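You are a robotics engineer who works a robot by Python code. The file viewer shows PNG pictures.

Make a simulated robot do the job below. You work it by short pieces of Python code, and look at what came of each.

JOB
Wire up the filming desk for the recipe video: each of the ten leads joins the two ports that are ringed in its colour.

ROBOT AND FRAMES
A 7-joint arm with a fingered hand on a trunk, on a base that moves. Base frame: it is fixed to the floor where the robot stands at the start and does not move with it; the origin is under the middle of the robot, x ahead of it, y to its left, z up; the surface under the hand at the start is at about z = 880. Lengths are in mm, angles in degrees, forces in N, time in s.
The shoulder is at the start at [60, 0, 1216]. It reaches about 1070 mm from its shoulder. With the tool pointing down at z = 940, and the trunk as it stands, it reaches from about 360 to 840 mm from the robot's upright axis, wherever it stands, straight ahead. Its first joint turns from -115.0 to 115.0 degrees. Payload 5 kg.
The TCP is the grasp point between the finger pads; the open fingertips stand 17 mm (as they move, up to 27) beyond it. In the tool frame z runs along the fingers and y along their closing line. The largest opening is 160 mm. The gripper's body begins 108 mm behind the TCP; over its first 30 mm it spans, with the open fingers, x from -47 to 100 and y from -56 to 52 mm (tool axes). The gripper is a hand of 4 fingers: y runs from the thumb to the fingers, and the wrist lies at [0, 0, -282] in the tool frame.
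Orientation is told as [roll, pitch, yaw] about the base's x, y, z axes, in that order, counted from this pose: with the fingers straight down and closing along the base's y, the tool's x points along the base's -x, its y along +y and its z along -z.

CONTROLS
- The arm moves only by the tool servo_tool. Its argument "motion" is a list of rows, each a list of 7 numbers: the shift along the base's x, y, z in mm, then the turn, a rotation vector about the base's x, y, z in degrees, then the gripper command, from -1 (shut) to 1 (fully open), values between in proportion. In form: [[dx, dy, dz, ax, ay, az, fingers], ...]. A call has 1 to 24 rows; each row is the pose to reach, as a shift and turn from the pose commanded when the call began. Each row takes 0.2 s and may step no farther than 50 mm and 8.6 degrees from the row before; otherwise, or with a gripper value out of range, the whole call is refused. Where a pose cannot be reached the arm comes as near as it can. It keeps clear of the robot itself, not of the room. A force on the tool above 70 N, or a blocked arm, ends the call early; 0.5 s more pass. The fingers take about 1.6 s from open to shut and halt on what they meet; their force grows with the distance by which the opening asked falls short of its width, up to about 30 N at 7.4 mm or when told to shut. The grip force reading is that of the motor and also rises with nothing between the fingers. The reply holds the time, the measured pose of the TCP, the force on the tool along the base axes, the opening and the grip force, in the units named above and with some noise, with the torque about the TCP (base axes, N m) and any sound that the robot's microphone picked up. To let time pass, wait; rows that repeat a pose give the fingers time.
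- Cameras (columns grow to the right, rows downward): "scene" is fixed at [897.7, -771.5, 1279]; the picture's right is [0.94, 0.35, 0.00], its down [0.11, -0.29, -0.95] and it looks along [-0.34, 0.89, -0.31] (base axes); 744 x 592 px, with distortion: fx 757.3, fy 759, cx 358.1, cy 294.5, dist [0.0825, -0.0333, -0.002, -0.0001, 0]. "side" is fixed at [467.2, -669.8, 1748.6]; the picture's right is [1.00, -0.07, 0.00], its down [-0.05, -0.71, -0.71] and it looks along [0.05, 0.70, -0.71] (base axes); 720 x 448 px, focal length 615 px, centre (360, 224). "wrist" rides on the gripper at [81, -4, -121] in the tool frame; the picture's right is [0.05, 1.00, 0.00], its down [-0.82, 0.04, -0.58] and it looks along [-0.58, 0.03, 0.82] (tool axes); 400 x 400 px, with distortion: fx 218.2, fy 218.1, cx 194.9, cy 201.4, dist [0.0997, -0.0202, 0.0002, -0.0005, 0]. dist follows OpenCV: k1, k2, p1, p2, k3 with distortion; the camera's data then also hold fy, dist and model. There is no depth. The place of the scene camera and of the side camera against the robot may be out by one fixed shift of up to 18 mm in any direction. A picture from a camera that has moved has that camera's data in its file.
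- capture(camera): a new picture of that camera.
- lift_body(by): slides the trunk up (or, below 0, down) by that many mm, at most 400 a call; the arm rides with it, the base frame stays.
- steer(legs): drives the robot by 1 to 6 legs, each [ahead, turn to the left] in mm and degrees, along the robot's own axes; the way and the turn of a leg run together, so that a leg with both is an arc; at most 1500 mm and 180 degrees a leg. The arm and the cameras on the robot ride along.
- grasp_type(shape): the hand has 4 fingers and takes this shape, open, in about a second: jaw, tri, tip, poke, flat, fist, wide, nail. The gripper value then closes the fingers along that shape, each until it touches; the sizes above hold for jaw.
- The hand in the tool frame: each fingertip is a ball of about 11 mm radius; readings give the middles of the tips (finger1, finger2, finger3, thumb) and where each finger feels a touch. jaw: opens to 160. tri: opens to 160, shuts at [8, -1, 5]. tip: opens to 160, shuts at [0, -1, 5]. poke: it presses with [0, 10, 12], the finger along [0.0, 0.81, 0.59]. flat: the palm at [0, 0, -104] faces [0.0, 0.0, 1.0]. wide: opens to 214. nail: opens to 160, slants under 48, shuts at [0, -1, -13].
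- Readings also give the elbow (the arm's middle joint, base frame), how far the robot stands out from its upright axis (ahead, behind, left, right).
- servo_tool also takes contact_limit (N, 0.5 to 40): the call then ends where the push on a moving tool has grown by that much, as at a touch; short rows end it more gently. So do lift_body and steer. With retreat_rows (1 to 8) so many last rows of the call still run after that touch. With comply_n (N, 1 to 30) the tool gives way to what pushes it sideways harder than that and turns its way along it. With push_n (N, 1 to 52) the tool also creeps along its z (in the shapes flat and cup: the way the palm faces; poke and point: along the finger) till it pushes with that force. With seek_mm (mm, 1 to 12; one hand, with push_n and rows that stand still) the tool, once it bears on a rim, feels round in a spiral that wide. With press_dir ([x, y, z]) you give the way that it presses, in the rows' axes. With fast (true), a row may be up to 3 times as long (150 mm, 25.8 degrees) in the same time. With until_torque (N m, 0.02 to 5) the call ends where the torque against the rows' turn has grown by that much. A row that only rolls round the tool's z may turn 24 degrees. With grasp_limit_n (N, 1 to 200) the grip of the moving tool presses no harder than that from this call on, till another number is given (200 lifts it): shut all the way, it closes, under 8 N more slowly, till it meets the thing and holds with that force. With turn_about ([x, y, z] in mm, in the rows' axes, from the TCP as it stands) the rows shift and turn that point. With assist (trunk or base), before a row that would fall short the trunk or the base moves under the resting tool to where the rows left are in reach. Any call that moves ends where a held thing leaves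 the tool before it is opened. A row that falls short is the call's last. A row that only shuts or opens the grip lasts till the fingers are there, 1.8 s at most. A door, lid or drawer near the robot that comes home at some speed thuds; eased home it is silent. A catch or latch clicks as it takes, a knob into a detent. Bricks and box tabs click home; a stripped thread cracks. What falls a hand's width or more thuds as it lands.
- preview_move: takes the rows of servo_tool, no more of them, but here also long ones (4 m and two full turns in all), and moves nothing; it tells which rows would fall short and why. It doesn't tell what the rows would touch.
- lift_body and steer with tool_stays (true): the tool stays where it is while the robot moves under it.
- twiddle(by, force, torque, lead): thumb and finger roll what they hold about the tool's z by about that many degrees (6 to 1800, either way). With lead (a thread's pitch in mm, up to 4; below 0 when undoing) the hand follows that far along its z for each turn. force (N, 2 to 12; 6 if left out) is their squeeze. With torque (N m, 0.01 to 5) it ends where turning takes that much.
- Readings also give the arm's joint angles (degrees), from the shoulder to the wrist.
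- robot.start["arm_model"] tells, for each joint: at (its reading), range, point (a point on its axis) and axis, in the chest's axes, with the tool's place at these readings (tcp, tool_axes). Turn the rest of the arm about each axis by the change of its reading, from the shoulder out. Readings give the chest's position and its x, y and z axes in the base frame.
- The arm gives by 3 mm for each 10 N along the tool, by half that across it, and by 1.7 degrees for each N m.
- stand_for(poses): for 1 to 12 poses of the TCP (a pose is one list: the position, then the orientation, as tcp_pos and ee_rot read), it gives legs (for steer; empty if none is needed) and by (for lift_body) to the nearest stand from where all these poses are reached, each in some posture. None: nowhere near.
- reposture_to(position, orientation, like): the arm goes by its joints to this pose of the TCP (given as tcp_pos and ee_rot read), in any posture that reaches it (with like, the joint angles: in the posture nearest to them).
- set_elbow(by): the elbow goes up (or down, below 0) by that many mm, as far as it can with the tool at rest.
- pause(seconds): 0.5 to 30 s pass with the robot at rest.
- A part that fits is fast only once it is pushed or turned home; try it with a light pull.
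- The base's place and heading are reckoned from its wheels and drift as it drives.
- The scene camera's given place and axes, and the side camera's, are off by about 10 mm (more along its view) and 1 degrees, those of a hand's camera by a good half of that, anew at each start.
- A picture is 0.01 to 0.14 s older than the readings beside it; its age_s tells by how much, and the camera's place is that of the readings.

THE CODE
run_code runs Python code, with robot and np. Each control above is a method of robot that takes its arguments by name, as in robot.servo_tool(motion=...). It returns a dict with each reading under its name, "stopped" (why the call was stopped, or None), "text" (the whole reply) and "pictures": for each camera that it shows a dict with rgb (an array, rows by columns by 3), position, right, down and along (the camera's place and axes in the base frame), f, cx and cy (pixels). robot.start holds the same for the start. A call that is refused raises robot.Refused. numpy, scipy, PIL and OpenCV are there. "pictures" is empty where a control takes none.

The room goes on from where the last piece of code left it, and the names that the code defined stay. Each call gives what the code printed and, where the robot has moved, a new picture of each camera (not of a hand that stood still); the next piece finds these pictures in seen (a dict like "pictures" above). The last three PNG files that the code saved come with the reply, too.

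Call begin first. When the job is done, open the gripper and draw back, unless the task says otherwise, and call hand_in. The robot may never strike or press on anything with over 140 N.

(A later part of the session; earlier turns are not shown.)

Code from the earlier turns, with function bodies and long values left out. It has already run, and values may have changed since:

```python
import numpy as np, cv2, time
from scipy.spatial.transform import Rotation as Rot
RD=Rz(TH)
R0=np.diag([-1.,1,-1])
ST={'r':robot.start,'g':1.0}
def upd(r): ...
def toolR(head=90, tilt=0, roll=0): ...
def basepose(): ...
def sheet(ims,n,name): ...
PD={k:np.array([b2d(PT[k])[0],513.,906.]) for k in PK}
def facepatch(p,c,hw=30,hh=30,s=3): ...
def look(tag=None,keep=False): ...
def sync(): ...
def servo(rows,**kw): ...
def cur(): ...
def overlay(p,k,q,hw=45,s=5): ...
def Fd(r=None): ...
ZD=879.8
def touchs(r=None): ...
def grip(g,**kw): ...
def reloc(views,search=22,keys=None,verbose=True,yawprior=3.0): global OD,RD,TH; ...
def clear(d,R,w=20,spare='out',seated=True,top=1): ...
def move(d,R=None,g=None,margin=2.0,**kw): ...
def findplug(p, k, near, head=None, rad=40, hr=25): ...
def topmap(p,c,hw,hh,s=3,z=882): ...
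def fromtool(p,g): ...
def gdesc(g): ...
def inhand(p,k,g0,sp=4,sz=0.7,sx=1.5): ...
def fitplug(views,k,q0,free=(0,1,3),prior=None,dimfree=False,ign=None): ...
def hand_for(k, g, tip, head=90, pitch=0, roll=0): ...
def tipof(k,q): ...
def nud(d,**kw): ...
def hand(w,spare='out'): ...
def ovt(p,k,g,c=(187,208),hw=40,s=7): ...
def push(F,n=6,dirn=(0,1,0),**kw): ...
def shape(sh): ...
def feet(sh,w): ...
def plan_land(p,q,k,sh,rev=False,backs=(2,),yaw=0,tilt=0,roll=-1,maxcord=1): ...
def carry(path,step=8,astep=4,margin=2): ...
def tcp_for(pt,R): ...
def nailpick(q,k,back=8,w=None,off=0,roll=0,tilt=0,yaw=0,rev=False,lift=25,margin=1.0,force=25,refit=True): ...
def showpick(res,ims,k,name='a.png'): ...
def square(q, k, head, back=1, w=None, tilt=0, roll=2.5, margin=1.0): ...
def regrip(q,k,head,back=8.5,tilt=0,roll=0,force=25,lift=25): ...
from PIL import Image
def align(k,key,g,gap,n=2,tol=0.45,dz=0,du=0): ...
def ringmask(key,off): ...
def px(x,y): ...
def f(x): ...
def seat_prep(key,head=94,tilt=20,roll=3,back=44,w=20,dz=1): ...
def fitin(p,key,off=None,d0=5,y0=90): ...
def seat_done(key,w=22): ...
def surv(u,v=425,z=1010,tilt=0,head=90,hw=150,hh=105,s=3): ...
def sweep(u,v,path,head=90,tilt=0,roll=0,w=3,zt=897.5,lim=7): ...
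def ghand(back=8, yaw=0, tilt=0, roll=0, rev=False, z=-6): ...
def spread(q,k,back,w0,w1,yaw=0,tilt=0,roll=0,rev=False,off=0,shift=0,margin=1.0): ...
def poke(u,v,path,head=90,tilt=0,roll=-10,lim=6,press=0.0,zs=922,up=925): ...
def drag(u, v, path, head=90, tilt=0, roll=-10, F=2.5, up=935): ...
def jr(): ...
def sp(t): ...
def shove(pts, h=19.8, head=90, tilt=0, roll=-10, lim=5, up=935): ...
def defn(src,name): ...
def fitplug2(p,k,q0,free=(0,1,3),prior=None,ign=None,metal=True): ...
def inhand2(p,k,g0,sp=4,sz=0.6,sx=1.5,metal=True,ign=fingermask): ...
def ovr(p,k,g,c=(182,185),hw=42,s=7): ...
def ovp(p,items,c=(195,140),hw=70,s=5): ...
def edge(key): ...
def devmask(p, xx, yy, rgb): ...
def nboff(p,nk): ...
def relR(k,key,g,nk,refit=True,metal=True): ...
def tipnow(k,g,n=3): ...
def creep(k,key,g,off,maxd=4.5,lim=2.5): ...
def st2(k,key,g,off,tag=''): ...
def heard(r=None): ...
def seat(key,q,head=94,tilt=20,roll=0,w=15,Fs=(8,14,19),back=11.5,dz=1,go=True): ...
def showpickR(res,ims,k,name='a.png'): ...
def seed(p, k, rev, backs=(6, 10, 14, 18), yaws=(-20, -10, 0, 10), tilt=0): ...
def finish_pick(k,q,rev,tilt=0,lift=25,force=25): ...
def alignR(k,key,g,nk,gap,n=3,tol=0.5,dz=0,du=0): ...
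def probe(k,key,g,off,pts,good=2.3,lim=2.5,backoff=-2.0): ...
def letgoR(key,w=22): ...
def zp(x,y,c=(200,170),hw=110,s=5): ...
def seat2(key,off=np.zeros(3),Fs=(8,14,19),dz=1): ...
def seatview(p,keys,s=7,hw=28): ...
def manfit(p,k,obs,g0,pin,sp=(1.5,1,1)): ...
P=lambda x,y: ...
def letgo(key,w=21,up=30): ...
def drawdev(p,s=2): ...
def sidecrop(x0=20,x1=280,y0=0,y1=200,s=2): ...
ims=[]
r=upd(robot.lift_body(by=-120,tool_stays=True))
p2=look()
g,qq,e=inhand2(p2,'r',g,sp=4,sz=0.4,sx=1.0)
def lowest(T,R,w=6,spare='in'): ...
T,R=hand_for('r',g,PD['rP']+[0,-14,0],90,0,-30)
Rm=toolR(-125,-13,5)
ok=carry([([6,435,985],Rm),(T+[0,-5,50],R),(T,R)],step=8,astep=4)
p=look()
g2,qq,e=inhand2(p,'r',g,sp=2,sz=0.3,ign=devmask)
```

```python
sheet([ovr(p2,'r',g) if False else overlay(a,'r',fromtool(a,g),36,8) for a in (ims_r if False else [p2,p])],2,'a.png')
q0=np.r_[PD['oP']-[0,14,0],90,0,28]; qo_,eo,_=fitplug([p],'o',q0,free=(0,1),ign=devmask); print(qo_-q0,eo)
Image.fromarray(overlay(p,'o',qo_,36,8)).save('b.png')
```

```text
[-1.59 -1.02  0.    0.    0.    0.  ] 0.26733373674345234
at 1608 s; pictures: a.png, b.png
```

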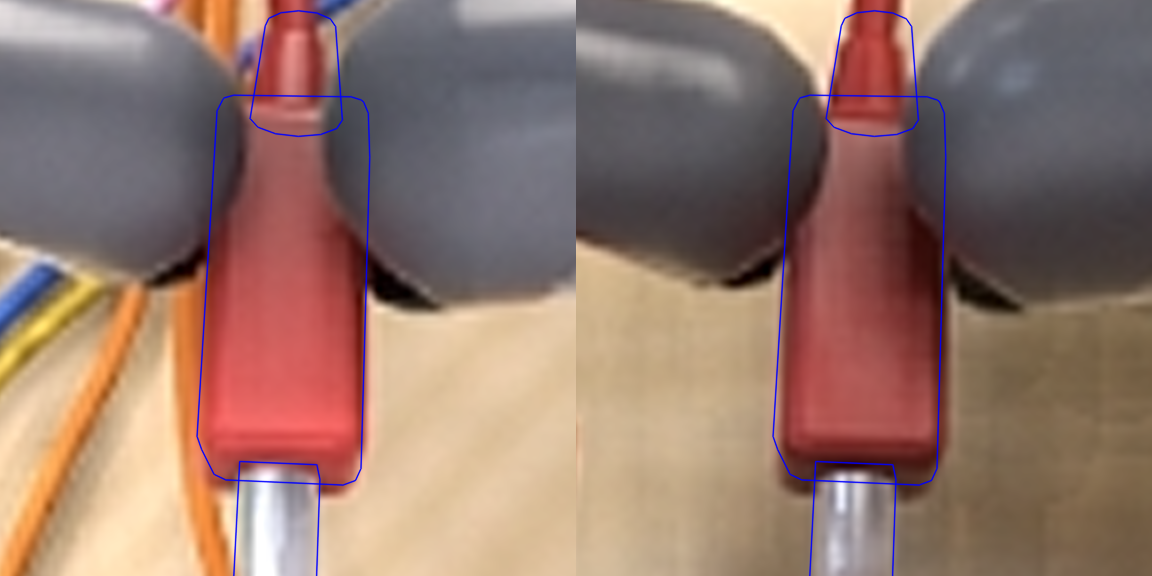

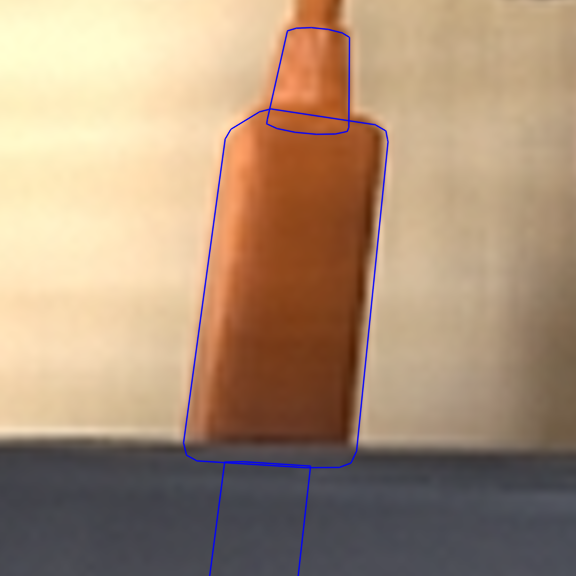

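```python
def mkg(x,y,z,yaw,pitchup,roll): return (np.array([x,y,z],float),R0.T@Rot.from_euler('xyz',[roll,-pitchup,yaw],degrees=True).as_matrix())
g=mkg(8.0,-2.4,-4.0,179.7,-14.5,3); print(gdesc(g))
T,R=hand_for('r',g,PD['rP']+[-1.6,-6,0.4],90,0,-30); move(T,R,step=3)
def nbo(nk,roll=0,n=2):
    o=[]
    for i in range(n):
        p=look(); q0=np.r_[PD[nk]-[0,14,0],90,0,roll]; q,e,_=fitplug([p],nk[0],q0,free=(0,1),ign=devmask); o.append(q[:3]-q0[:3])
    print('neighbour offset',np.round(o,1).tolist(),round(e,2)); return np.mean(o,0),p
off,p=nbo('oP',28); off[1]=0
ims=[overlay(p,'r',fromtool(p,g),45,6)]
t=probe('r','rP',g,off,[(0,0.4)])
p=look(); ims.append(overlay(p,'r',fromtool(p,g),45,6)); sheet(ims,2,'a.png')
```

```text
centre(tool) [ 8.  -2.4 -4. ] yaw 179.7 pitchup -14.5 roll 3.0
neighbour offset [[0.2, -1.1, 0.0], [0.2, -1.1, 0.0]] 0.23
  creep -> [-1.22 -2.06 -0.02] stopped F [-4.21 -2.31  0.9 ] M [ 0.01 -0.01  0.14] [1, 3] 24.7
at 1613 s; pictures: scene, wrist, side, a.png
```

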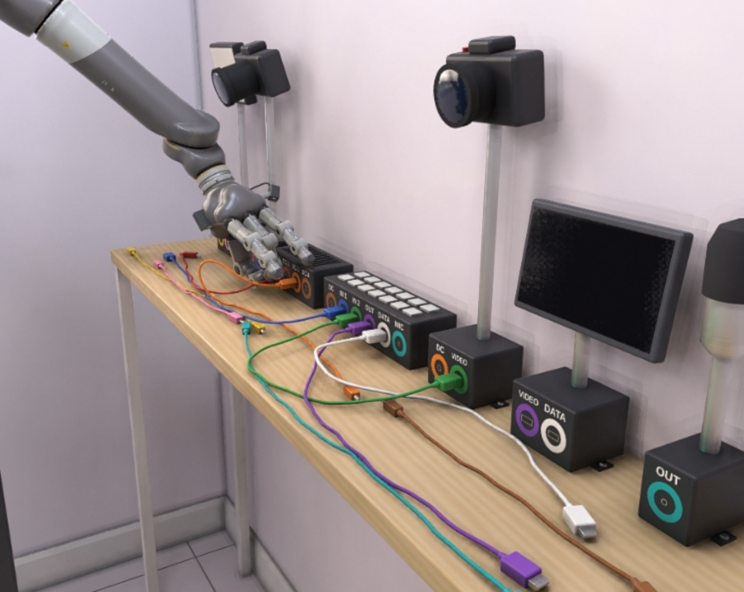

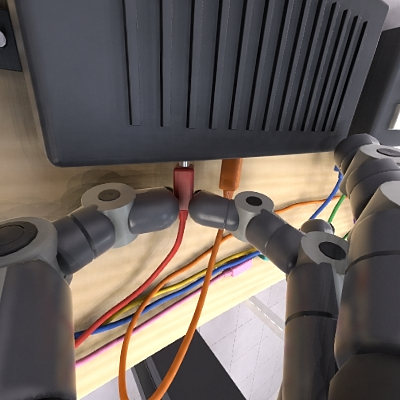

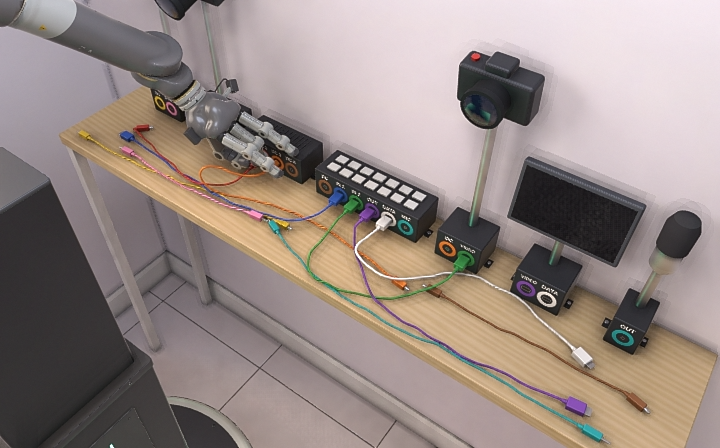

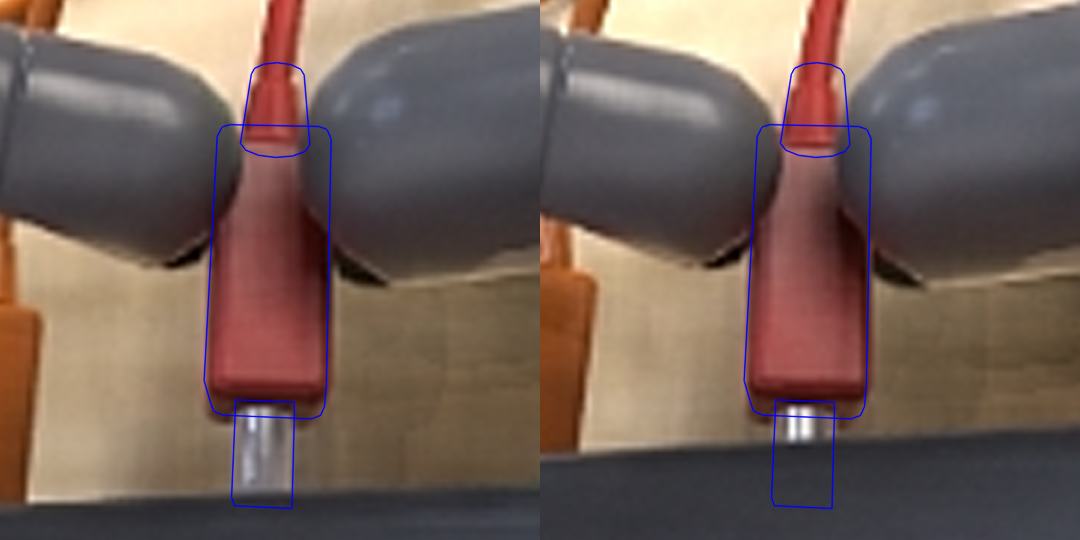

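```python
def Fm():
    upd(robot.pause(seconds=0.5)); return Fd()
def feel(k,key,g,off,n=4,adv=3.0,lim=3,gain=0.3,good=2.5):
    for i in range(n):
        F=Fm(); s=np.clip(np.array([F[0],0,F[2]+0.3])*gain,-1.5,1.5)
        if np.linalg.norm(s)<0.25: s*=0
        r=nud(s+[0,adv,0] if 0 else s,step=1) if s.any() else None
        r=nud([0,adv,0],step=0.8,contact_limit=lim); t=st2(k,key,g,off,'shift %s'%s.round(1))
        if t[1]>good or heard(r): break
    return t
t=feel('r','rP',g,off,n=2,good=0.8)
p=look(); sheet([overlay(p,'r',fromtool(p,g),45,6)],1,'a.png')
```

```text
shift [-1.3  0.  -0.5] tip [-0.66 -0.08 -0.12] F [-4.42 -3.14 -0.4 ] M [-0.   -0.04  0.12] [1, 3] w 2.9 25.6 []
  shift [-1.2  0.   0.1] tip [-0.89  0.24 -0.33] F [-1.1   0.51 -0.1 ] M [-0.02 -0.03  0.02] [1, 3] w 2.9 25.0 ["stopped in row 3: the force on the tool changed by as much as was asked; the commanded pose now lies on the row's line, as far along as the tool got"]
at 1617 s; pictures: scene, wrist, side, a.png
```

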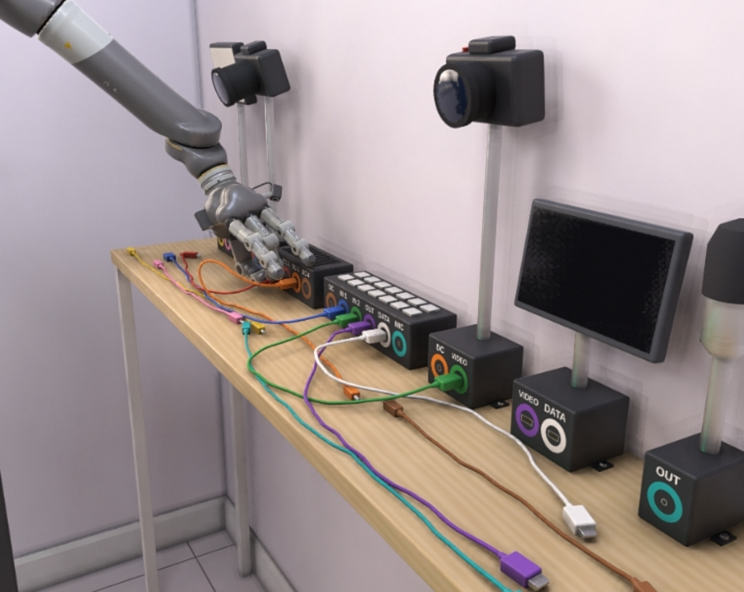

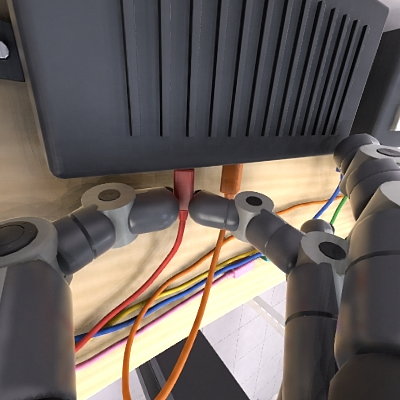

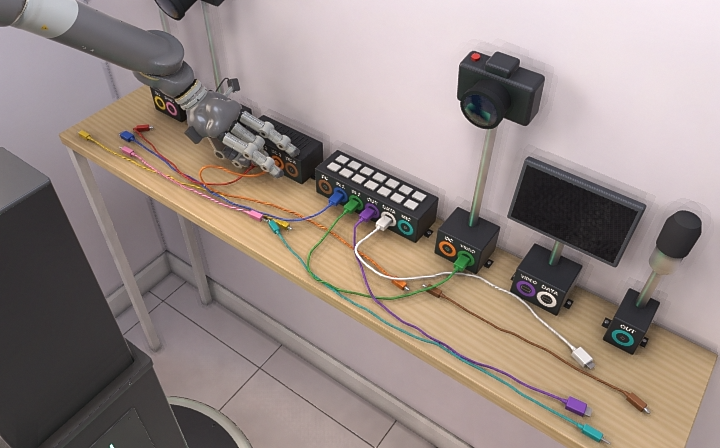

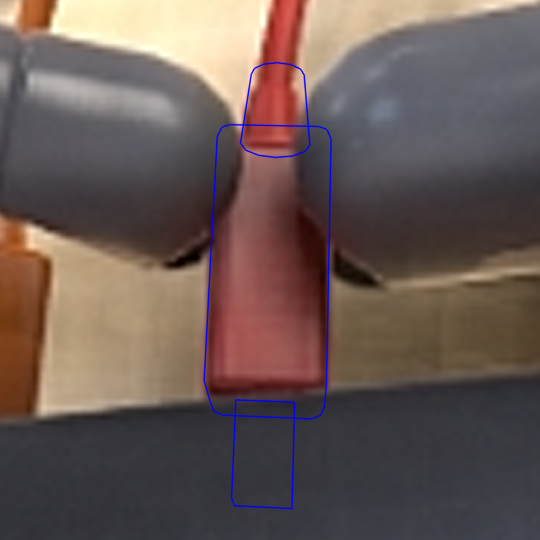

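```python
ims=[]
for F in (4,8):
    r=push(F,n=6); t=st2('r','rP',g,off,str(F)); p=look(); ims.append(overlay(p,'r',fromtool(p,g),45,6))
    if heard(r): break
print(touchs(),ST['r']['fingertips'])
sheet(ims,2,'a.png')
```

```text
4 tip [-0.75  1.39 -0.13] F [-0.73 -4.06  0.3 ] M [-0.01  0.    0.02] [1, 3] w 3.2 25.4 []
  8 tip [-0.63  1.9  -0.1 ] F [-2.25 -7.35 -0.2 ] M [ 0.01 -0.02  0.1 ] [1, 3] w 3.2 24.9 []
[None, [-1.8, 3.7, -5.4], None, [1.1, -7.9, -7.1]] [[29.7, 94.8, 4.8], [0.0, 10.8, -10.8], [-29.3, 93.4, 4.8], [-0.3, -16.4, -14.5]]
at 1620 s; pictures: scene, wrist, side, a.png
```

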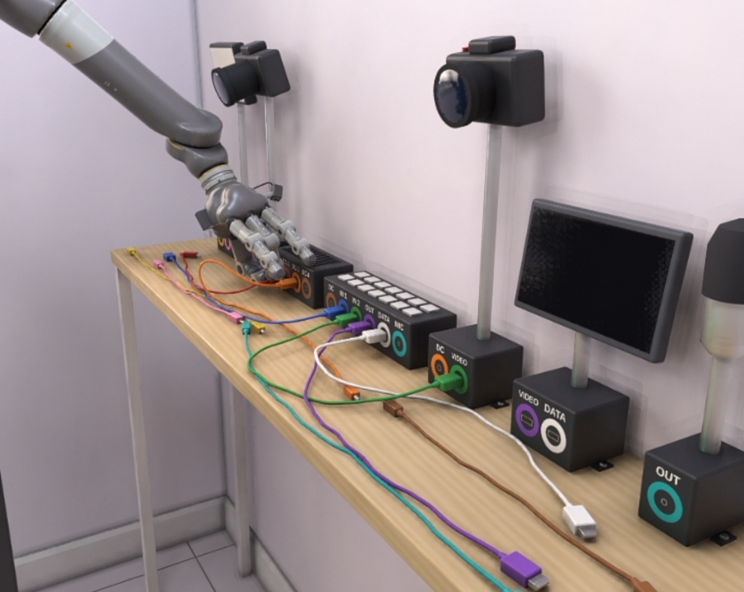

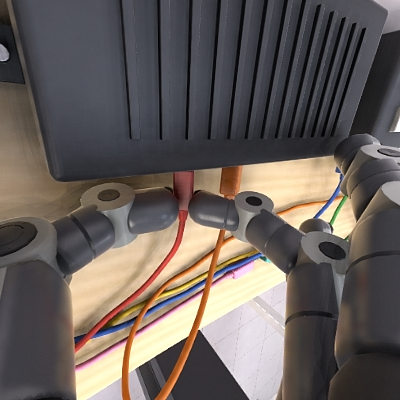

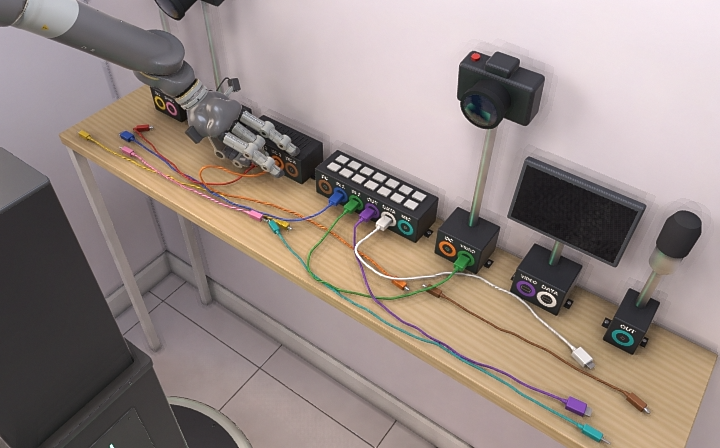

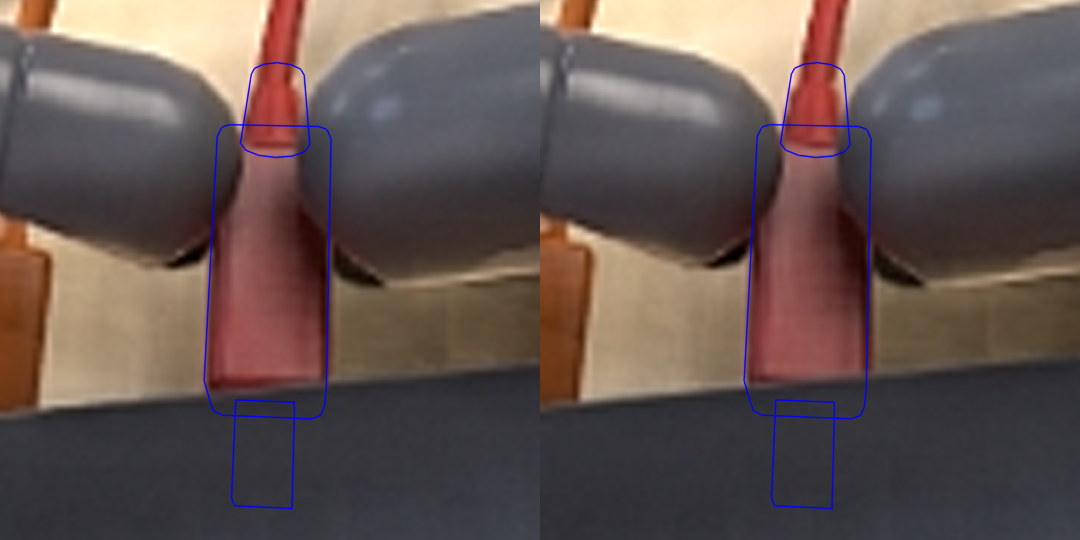

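```python
def pushs(F,shift,n=7):
    s=RD@np.array(shift,float)
    return servo([list(s*min(1,(i+1)/2))+[0,0,0,ST['g']] for i in range(n)],push_n=F,press_dir=[float(v) for v in RD@np.array([0,1.,0])])
ims=[]
for F in (11,14):
    f=Fd(); r=pushs(F,np.clip([f[0]*0.25,0,f[2]*0.25],-1,1)); hh=heard(r); t=st2('r','rP',g,off,str(F)); p=look(); ims.append(overlay(p,'r',fromtool(p,g),45,6))
    if hh: break
print(hh); sheet(ims,2,'a.png')
```

```text
11 tip [-0.64  2.29 -0.45] F [-1.32 -9.97  0.1 ] M [0.06 0.01 0.06] [1, 3] w 3.2 25.1 []
  14 tip [-1.15  4.9   0.31] F [ -0.87 -12.49   0.3 ] M [ 0.03 -0.    0.04] [1, 3] w 3.2 24.9 []
False
at 1623 s; pictures: scene, wrist, side, a.png
```

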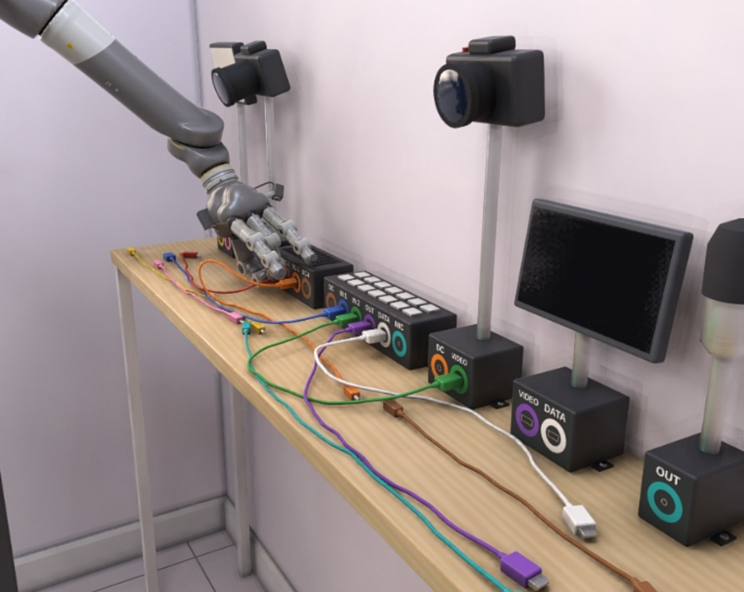

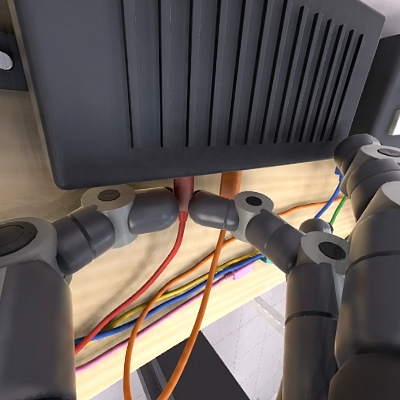

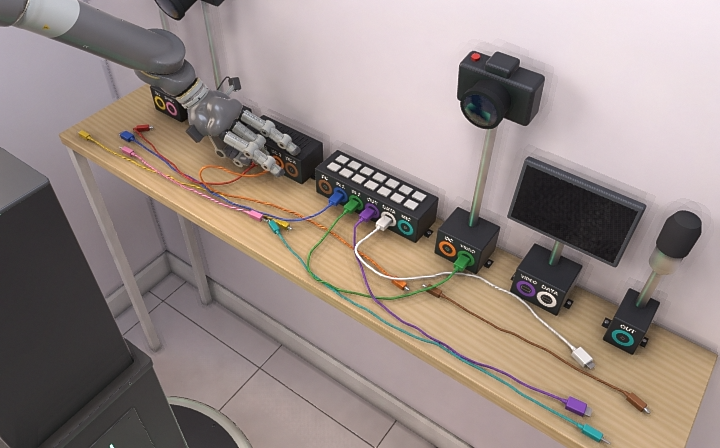

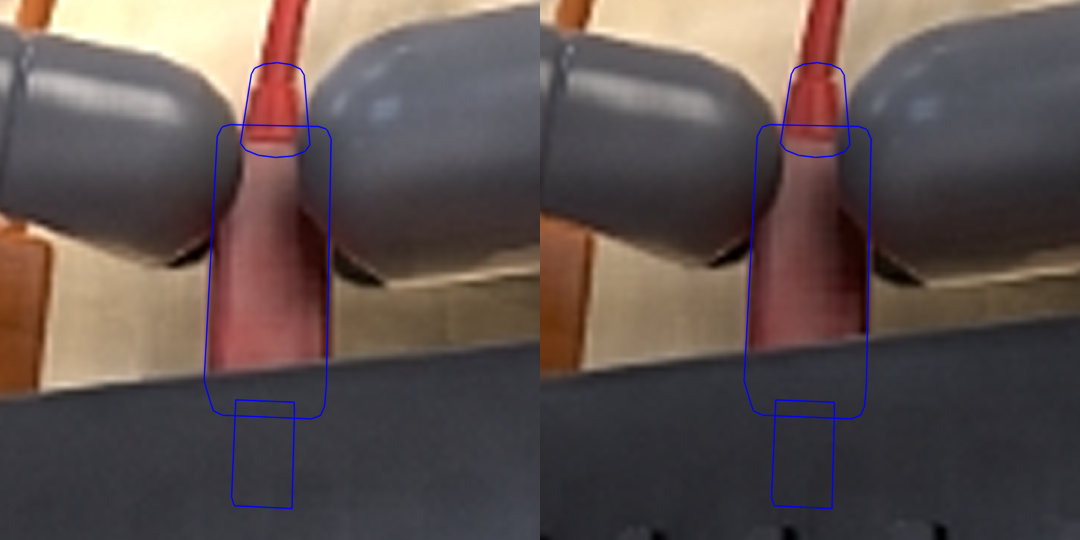

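```python
ims=[]
for F in (15,18):
    f=Fd(); r=pushs(F,np.clip([f[0]*0.2,0,f[2]*0.2],-1,1),n=8); hh=heard(r); t=st2('r','rP',g,off,str(F)); p=look(); ims.append(overlay(p,'r',fromtool(p,g),45,6))
    if hh: break
print(hh); sheet(ims,2,'a.png')
```

```text
15 tip [-2.33  7.84  0.1 ] F [ -1.71 -11.5    0.6 ] M [ 0.03 -0.02  0.08] [1, 3] w 3.2 24.8 ['heard: snap']
True
at 1625 s; pictures: scene, wrist, side, a.png
```

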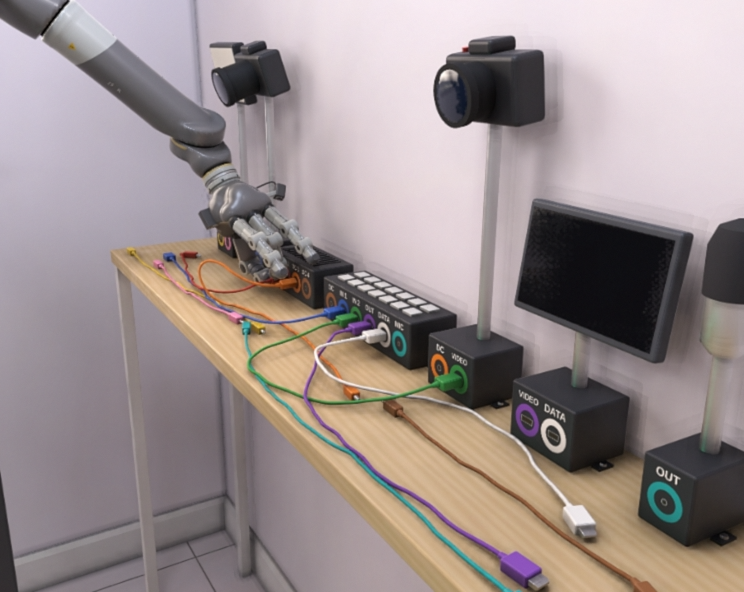

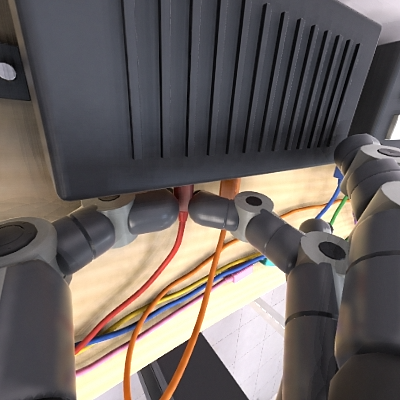

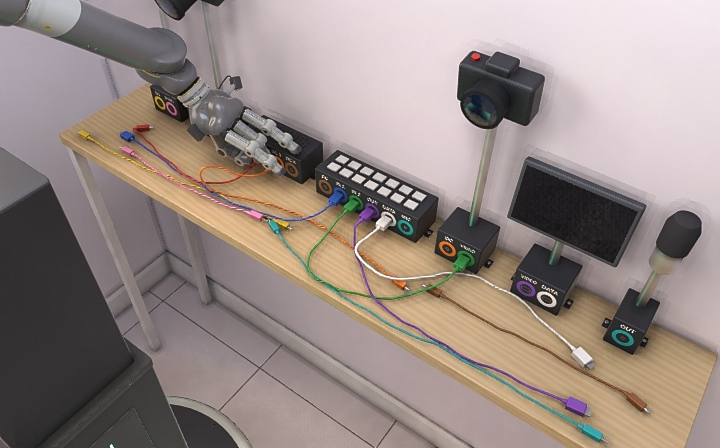

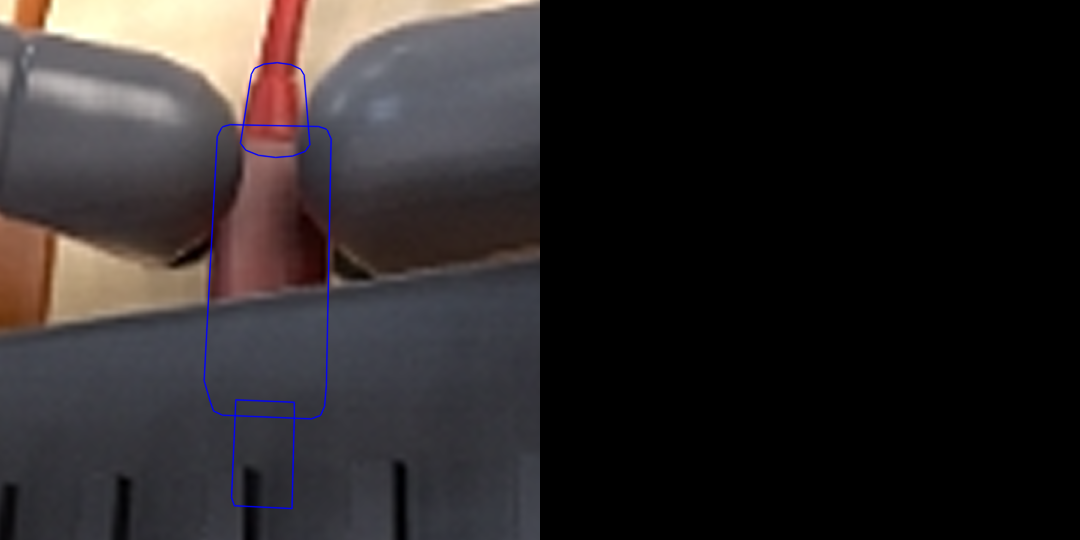

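```python
push(15,n=3); letgo('rP',w=18,up=32)
move([-10,440,990],toolR(-95,-8,5)); move([-10,400,1000],toolR(-60,0,0)); move([-10,375,1000],toolR(0)); move([-10,400,1000],toolR(60)); move([10,440,975],toolR(90)); grip(1)
p=look(); reloc(p); sheet(seatview(p,['rP','oP']),2,'b.png')
move([-60,390,1010]); p,m=surv(-270,405,1000,hw=170); Image.fromarray(m).save('a.png')
```

```text
eased [-0.78 -0.93  0.2 ]
None [-0.59 -0.24  0.7 ] []
[-0.01 -0.14 -0.2 ] []
reloc [-0.21 -1.91  0.11] ['bC', 'yP', 'rP', 'oP', 'nP'] rms 0.1 base [ 38.92 -73.2  179.9 ]
reloc [ 0.73  1.01 -0.12] ['yL', 'pL', 'pC', 'rC', 'bC'] rms 0.05 base [ 39.37 -73.71 180.01]
at 1643 s; pictures: scene, wrist, side, b.png, a.png
```

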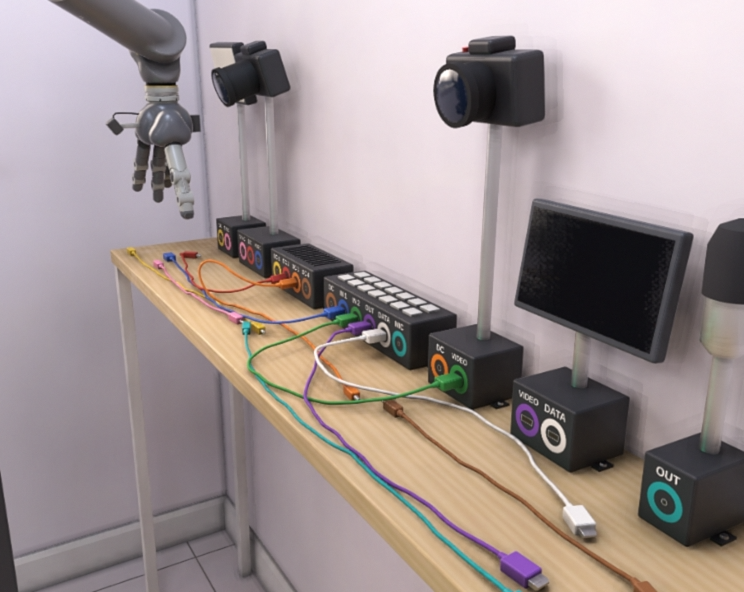

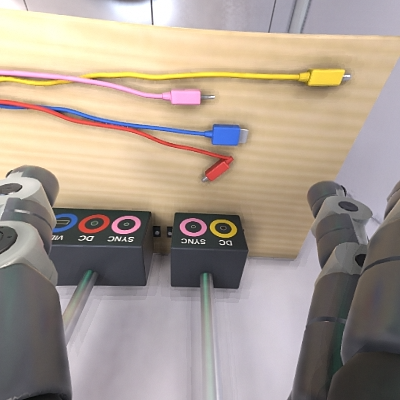

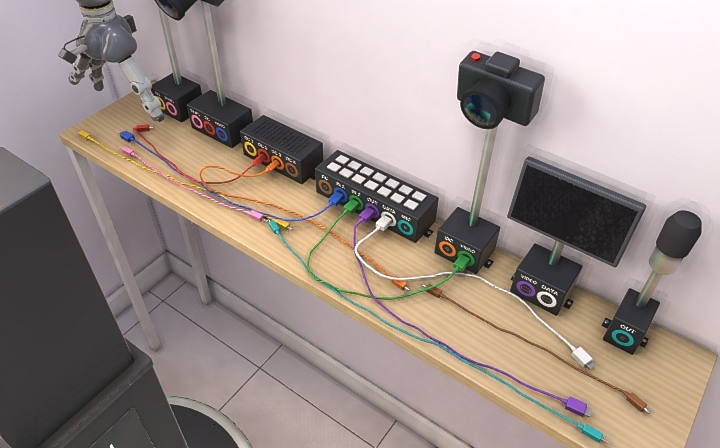

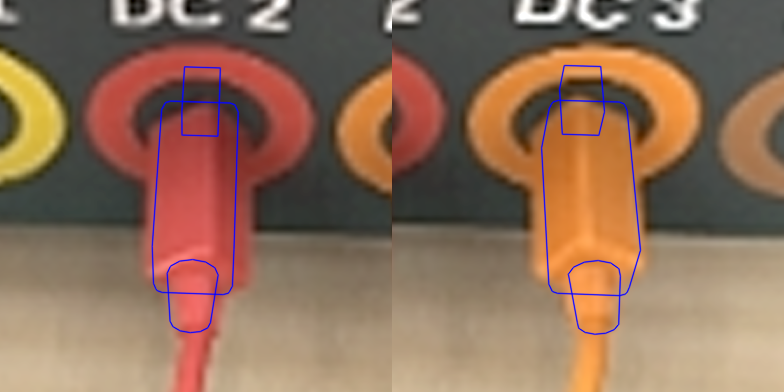

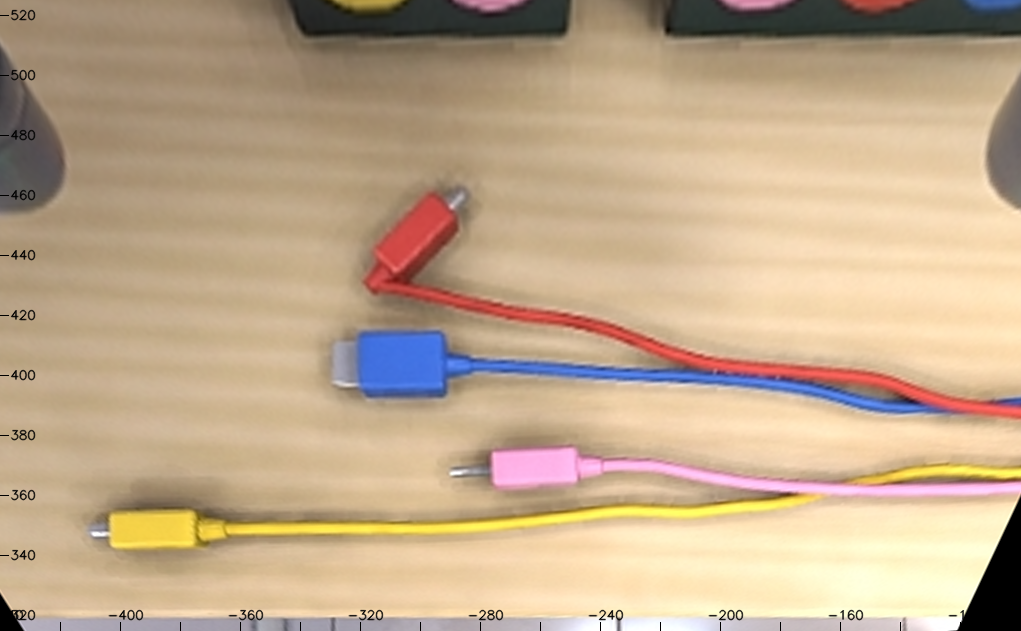

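```python
shove([(-268,455),(-295,461),(-318,458),(-338,452)],tilt=14,up=945)
move([-290,410,1000],toolR(90)); shape('nail'); p=look(); reloc(p); Image.fromarray(topmap(p,[-300,420],130,105,3)).save('a.png')
```

```text
down: ball [-267.63  456.63   21.45] False
    [-293.16  461.32   21.35] [ 0.28 -0.02 -0.3 ] None
    [-317.51  458.18   21.55] [-0.44 -0.25  0.3 ] None
    [-336.86  451.35   19.94] [ 0.19  0.69 -0.6 ] None
reloc [-0.93 -0.17  0.05] ['yL', 'pL', 'pC', 'rC'] rms 0.09 base [ 39.83 -73.77 179.97]
at 1659 s; pictures: scene, wrist, side, a.png
```

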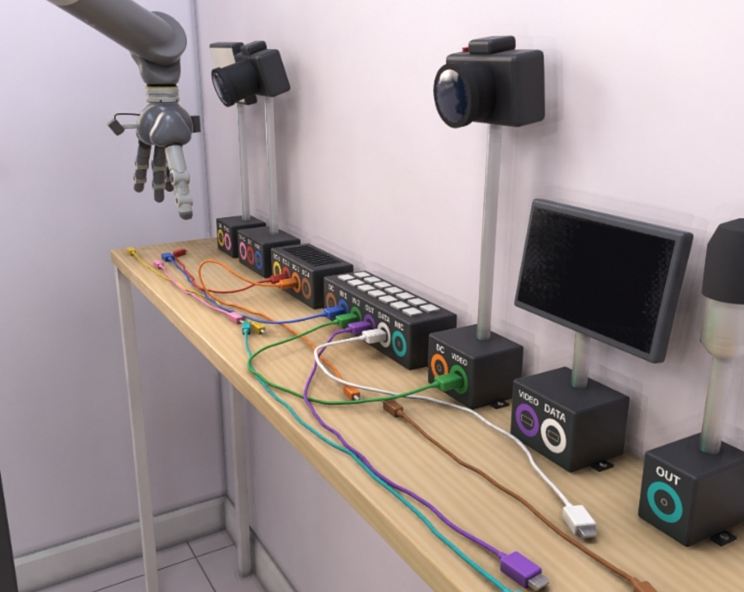

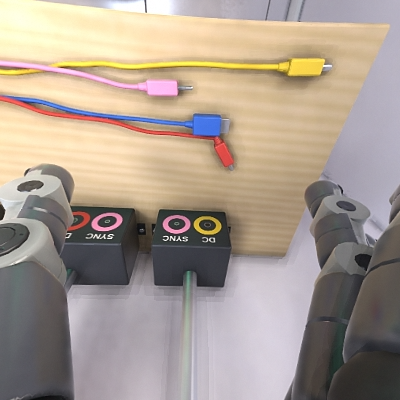

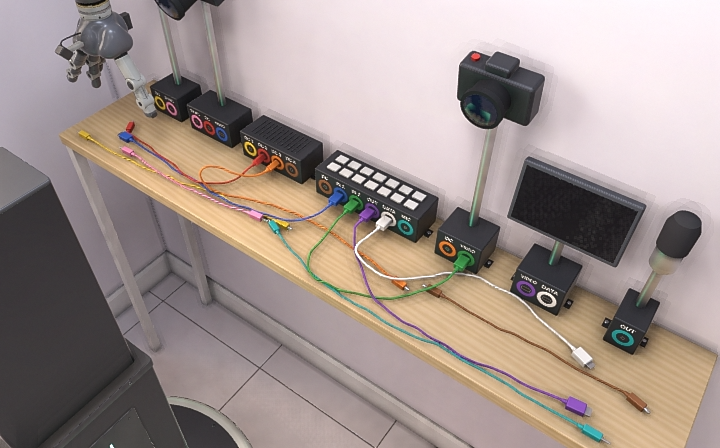

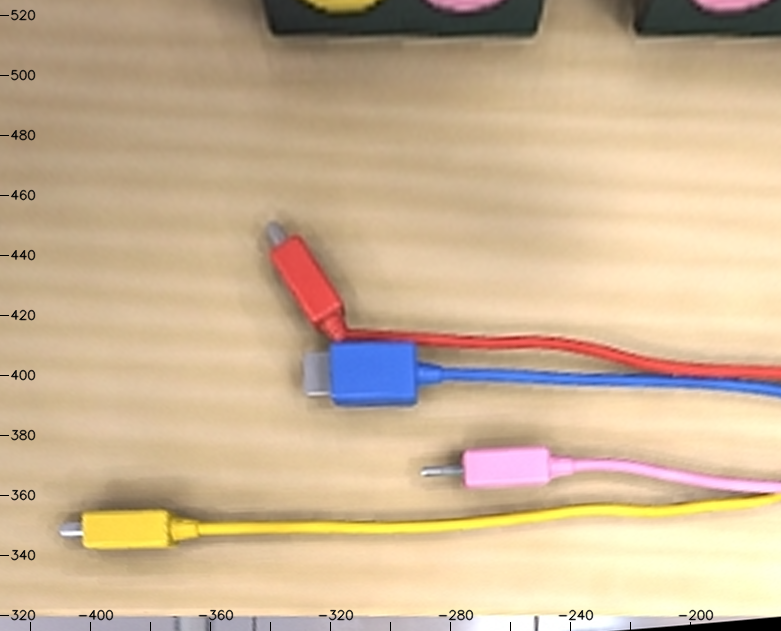

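```python
qr,e,sc=findplug(p,'r',(-327,431),120,rad=20); print(qr,e)
L,im=plan_land(p,qr,'r','nail',False,(8,7,9),yaw=-8,tilt=0,roll=0); Image.fromarray(im).save('b.png')
Image.fromarray(overlay(p,'r',qr,30,8)).save('c.png')
```

```text
[-326.49  428.56  885.7   123.24    0.      0.  ] 0.19387035354743265
landing {'back': 8, 'w': 20.399999999999995, 'off': 0.0} cord gap 3.5 plug gap 0.0 swept [0. 0.] (49.4, 'thumb', 'light')
at 1659 s; pictures: b.png, c.png
```

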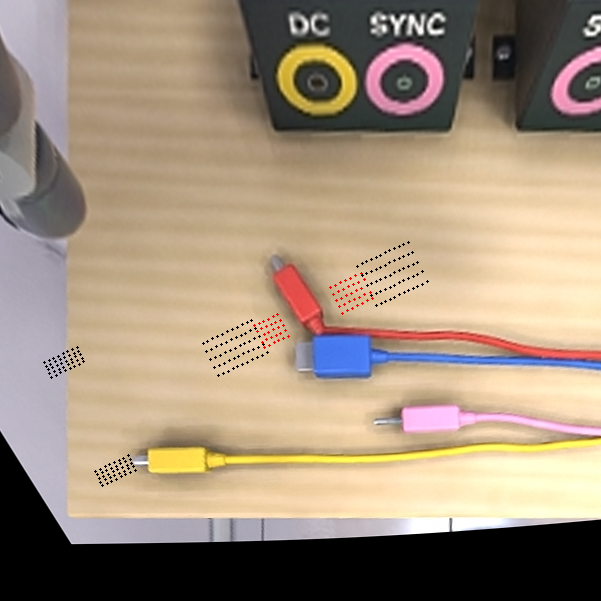

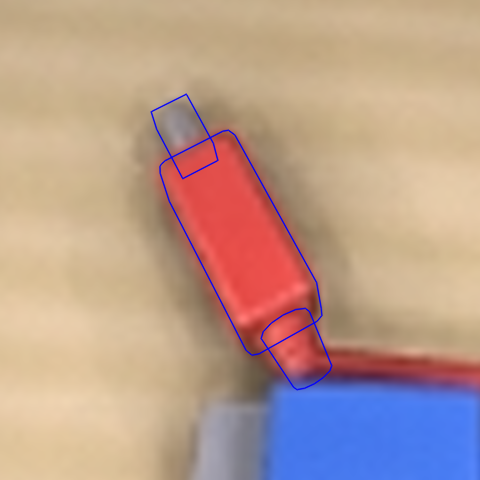

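```python
res,ims=nailpick(qr,'r',back=8.5,w=22,off=0,roll=0,tilt=0,yaw=-14,rev=False,lift=25)
showpick(res,ims,'r')
```

```text
refit [-1.19 -0.91] -0.4 0.25
down [-321.86  422.6   879.2 ] F [ 0.26 -0.3   3.  ] tips [14.79 11.4  14.   13.6 ] [None, 18.1, None, -24.0]
shut 9.1 25.4 [[29.9, 118.6, -0.7], [-2.3, 4.2, -11.0], [-30.4, 118.2, 0.2], [1.8, -7.3, -12.0]]
on desk: centre(tool) [-8.06 -1.14 -6.98] yaw 3.6 pitchup -0.2 roll -0.5 0.26
lifted : centre(tool) [-8.34 -0.73 -6.67] yaw 3.3 pitchup -2.3 roll 0.4 0.21 w 7.9 [None, [-1.9, 5.1, -10.5], None, [2.2, -6.4, -13.0]]
at 1675 s; pictures: scene, wrist, side, a.png
```

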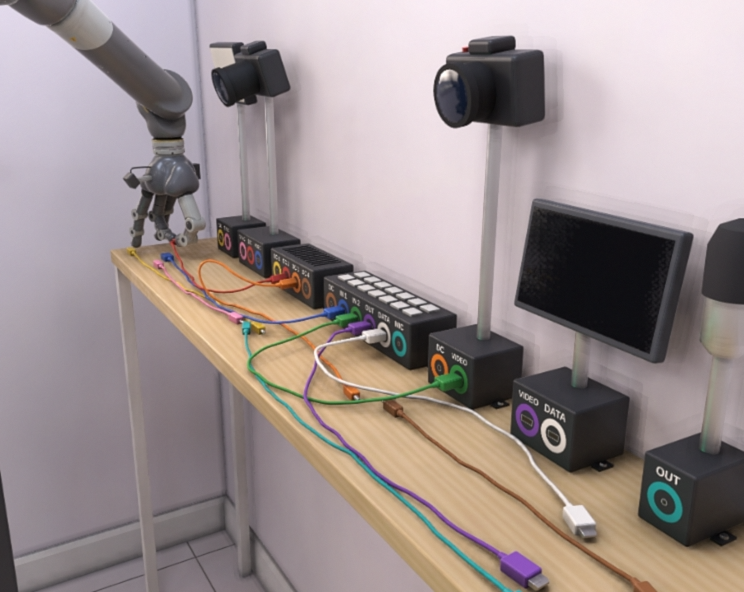

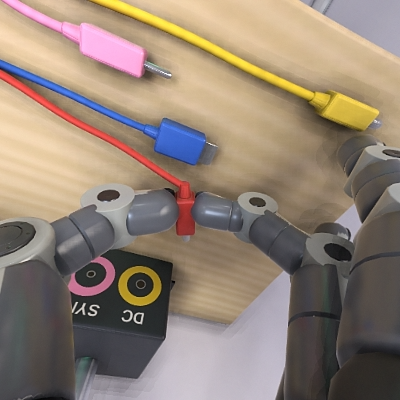

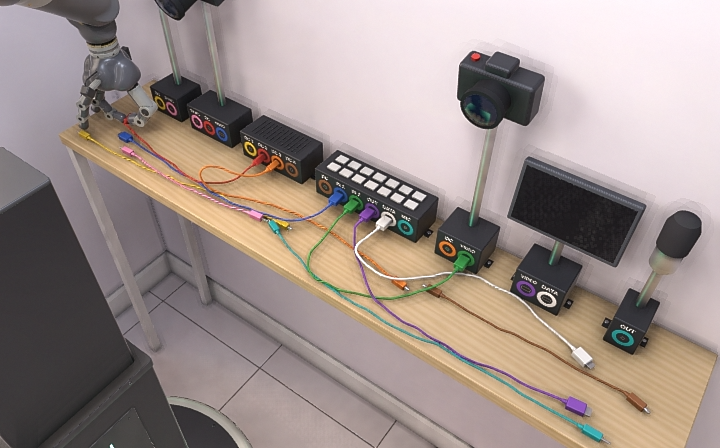

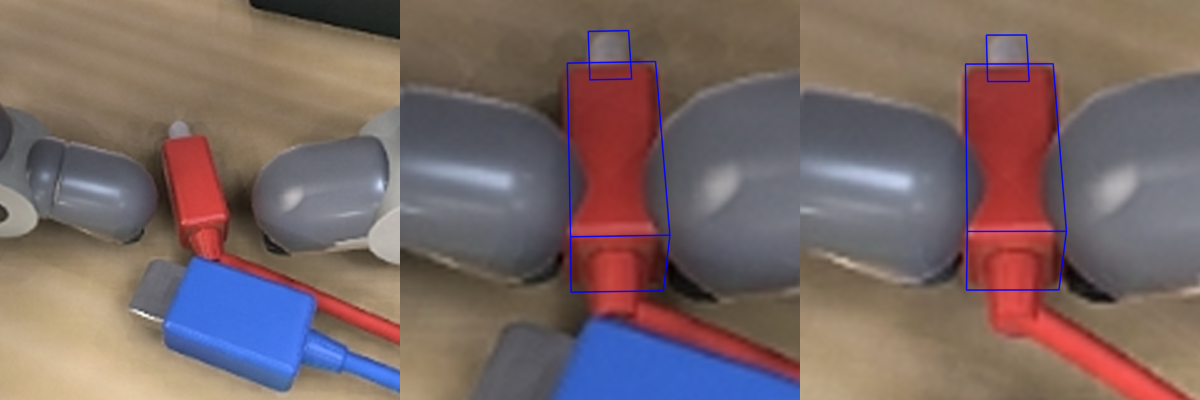

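```python
g=res[1]
def toport(k,key,g,roll=31,gap=25,up=35,head=90):
    T,R=hand_for(k,g,PD[key]+[0,-gap,0],head,0,roll); return T,R
T,R=toport('r','rC',g)
for dep in (10,):
    T2,R2=hand_for('r',g,PD['rC']+[0,dep,0],90,0,31); print(clear(T2,R2,8,'in',top=3),lowest(T2,R2))
ok=carry([([-315,415,960],toolR(100)),([-260,405,1010],toolR(92,0,15)),([-180,410,1000],R),(T+[0,0,45],R),(T,R)],step=10,astep=4); print(ok,jr(),Fd(),touchs())
p=look(); reloc(p); g,qq,e=inhand(p,'r',g,sp=3,sz=0.4,sx=1.0); print(gdesc(g),e,qq)
T,R=hand_for('r',g,PD['rC']+[0,-10,0],90,0,31); move(T,R,step=5)
p,d=align('r','rC',g,6)
sheet([ovt(p,'r',g,hw=60,s=5),cv2.resize(facepatch(p,PD['rC'],30,30,8),(600,600))],2,'a.png')
```

```text
[(2.3, 'f3', 'light'), (8.2, 'finger', 'cam1'), (11.7, 'f3', 'pole1')] (np.float64(8.1), 'thumb')
SHORT 4.4 0.5
True ([360.0, -50.0], [87.4, 27.1, -3.3, 107.3, 25.8, 61.0, -131.6]) [ 0.53  0.46 -0.3 ] [None, [-0.8, 5.0, -12.3], None, [0.4, -6.8, -13.3]]
reloc [ 2.04 -1.05 -0.11] ['yL', 'pL'] rms 0.03 base [ 38.89 -72.09 180.07]
centre(tool) [-8.59 -1.06 -6.47] yaw 1.0 pitchup -3.9 roll -2.1 0.17742010232783384 [-154.8   467.89  908.9    89.1    -2.82   28.54]
  tip-port [ 2.02 -8.83 -0.49] off [0.09 0.06 0.  ] F [ 0.03  0.42 -0.6 ]
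  tip-port [-0.11 -7.29  1.29] off [-2.07  1.65  0.  ] F [-0.09 -0.21  0.1 ]
  tip-port [ 0.76 -6.41 -0.75] off [-2.04  0.99  0.  ] F [ 0.05 -0.22  0.5 ] [None, [-1.0, 4.7, -12.0], None, [0.8, -7.2, -13.4]]
at 1687 s; pictures: scene, wrist, side, a.png
```

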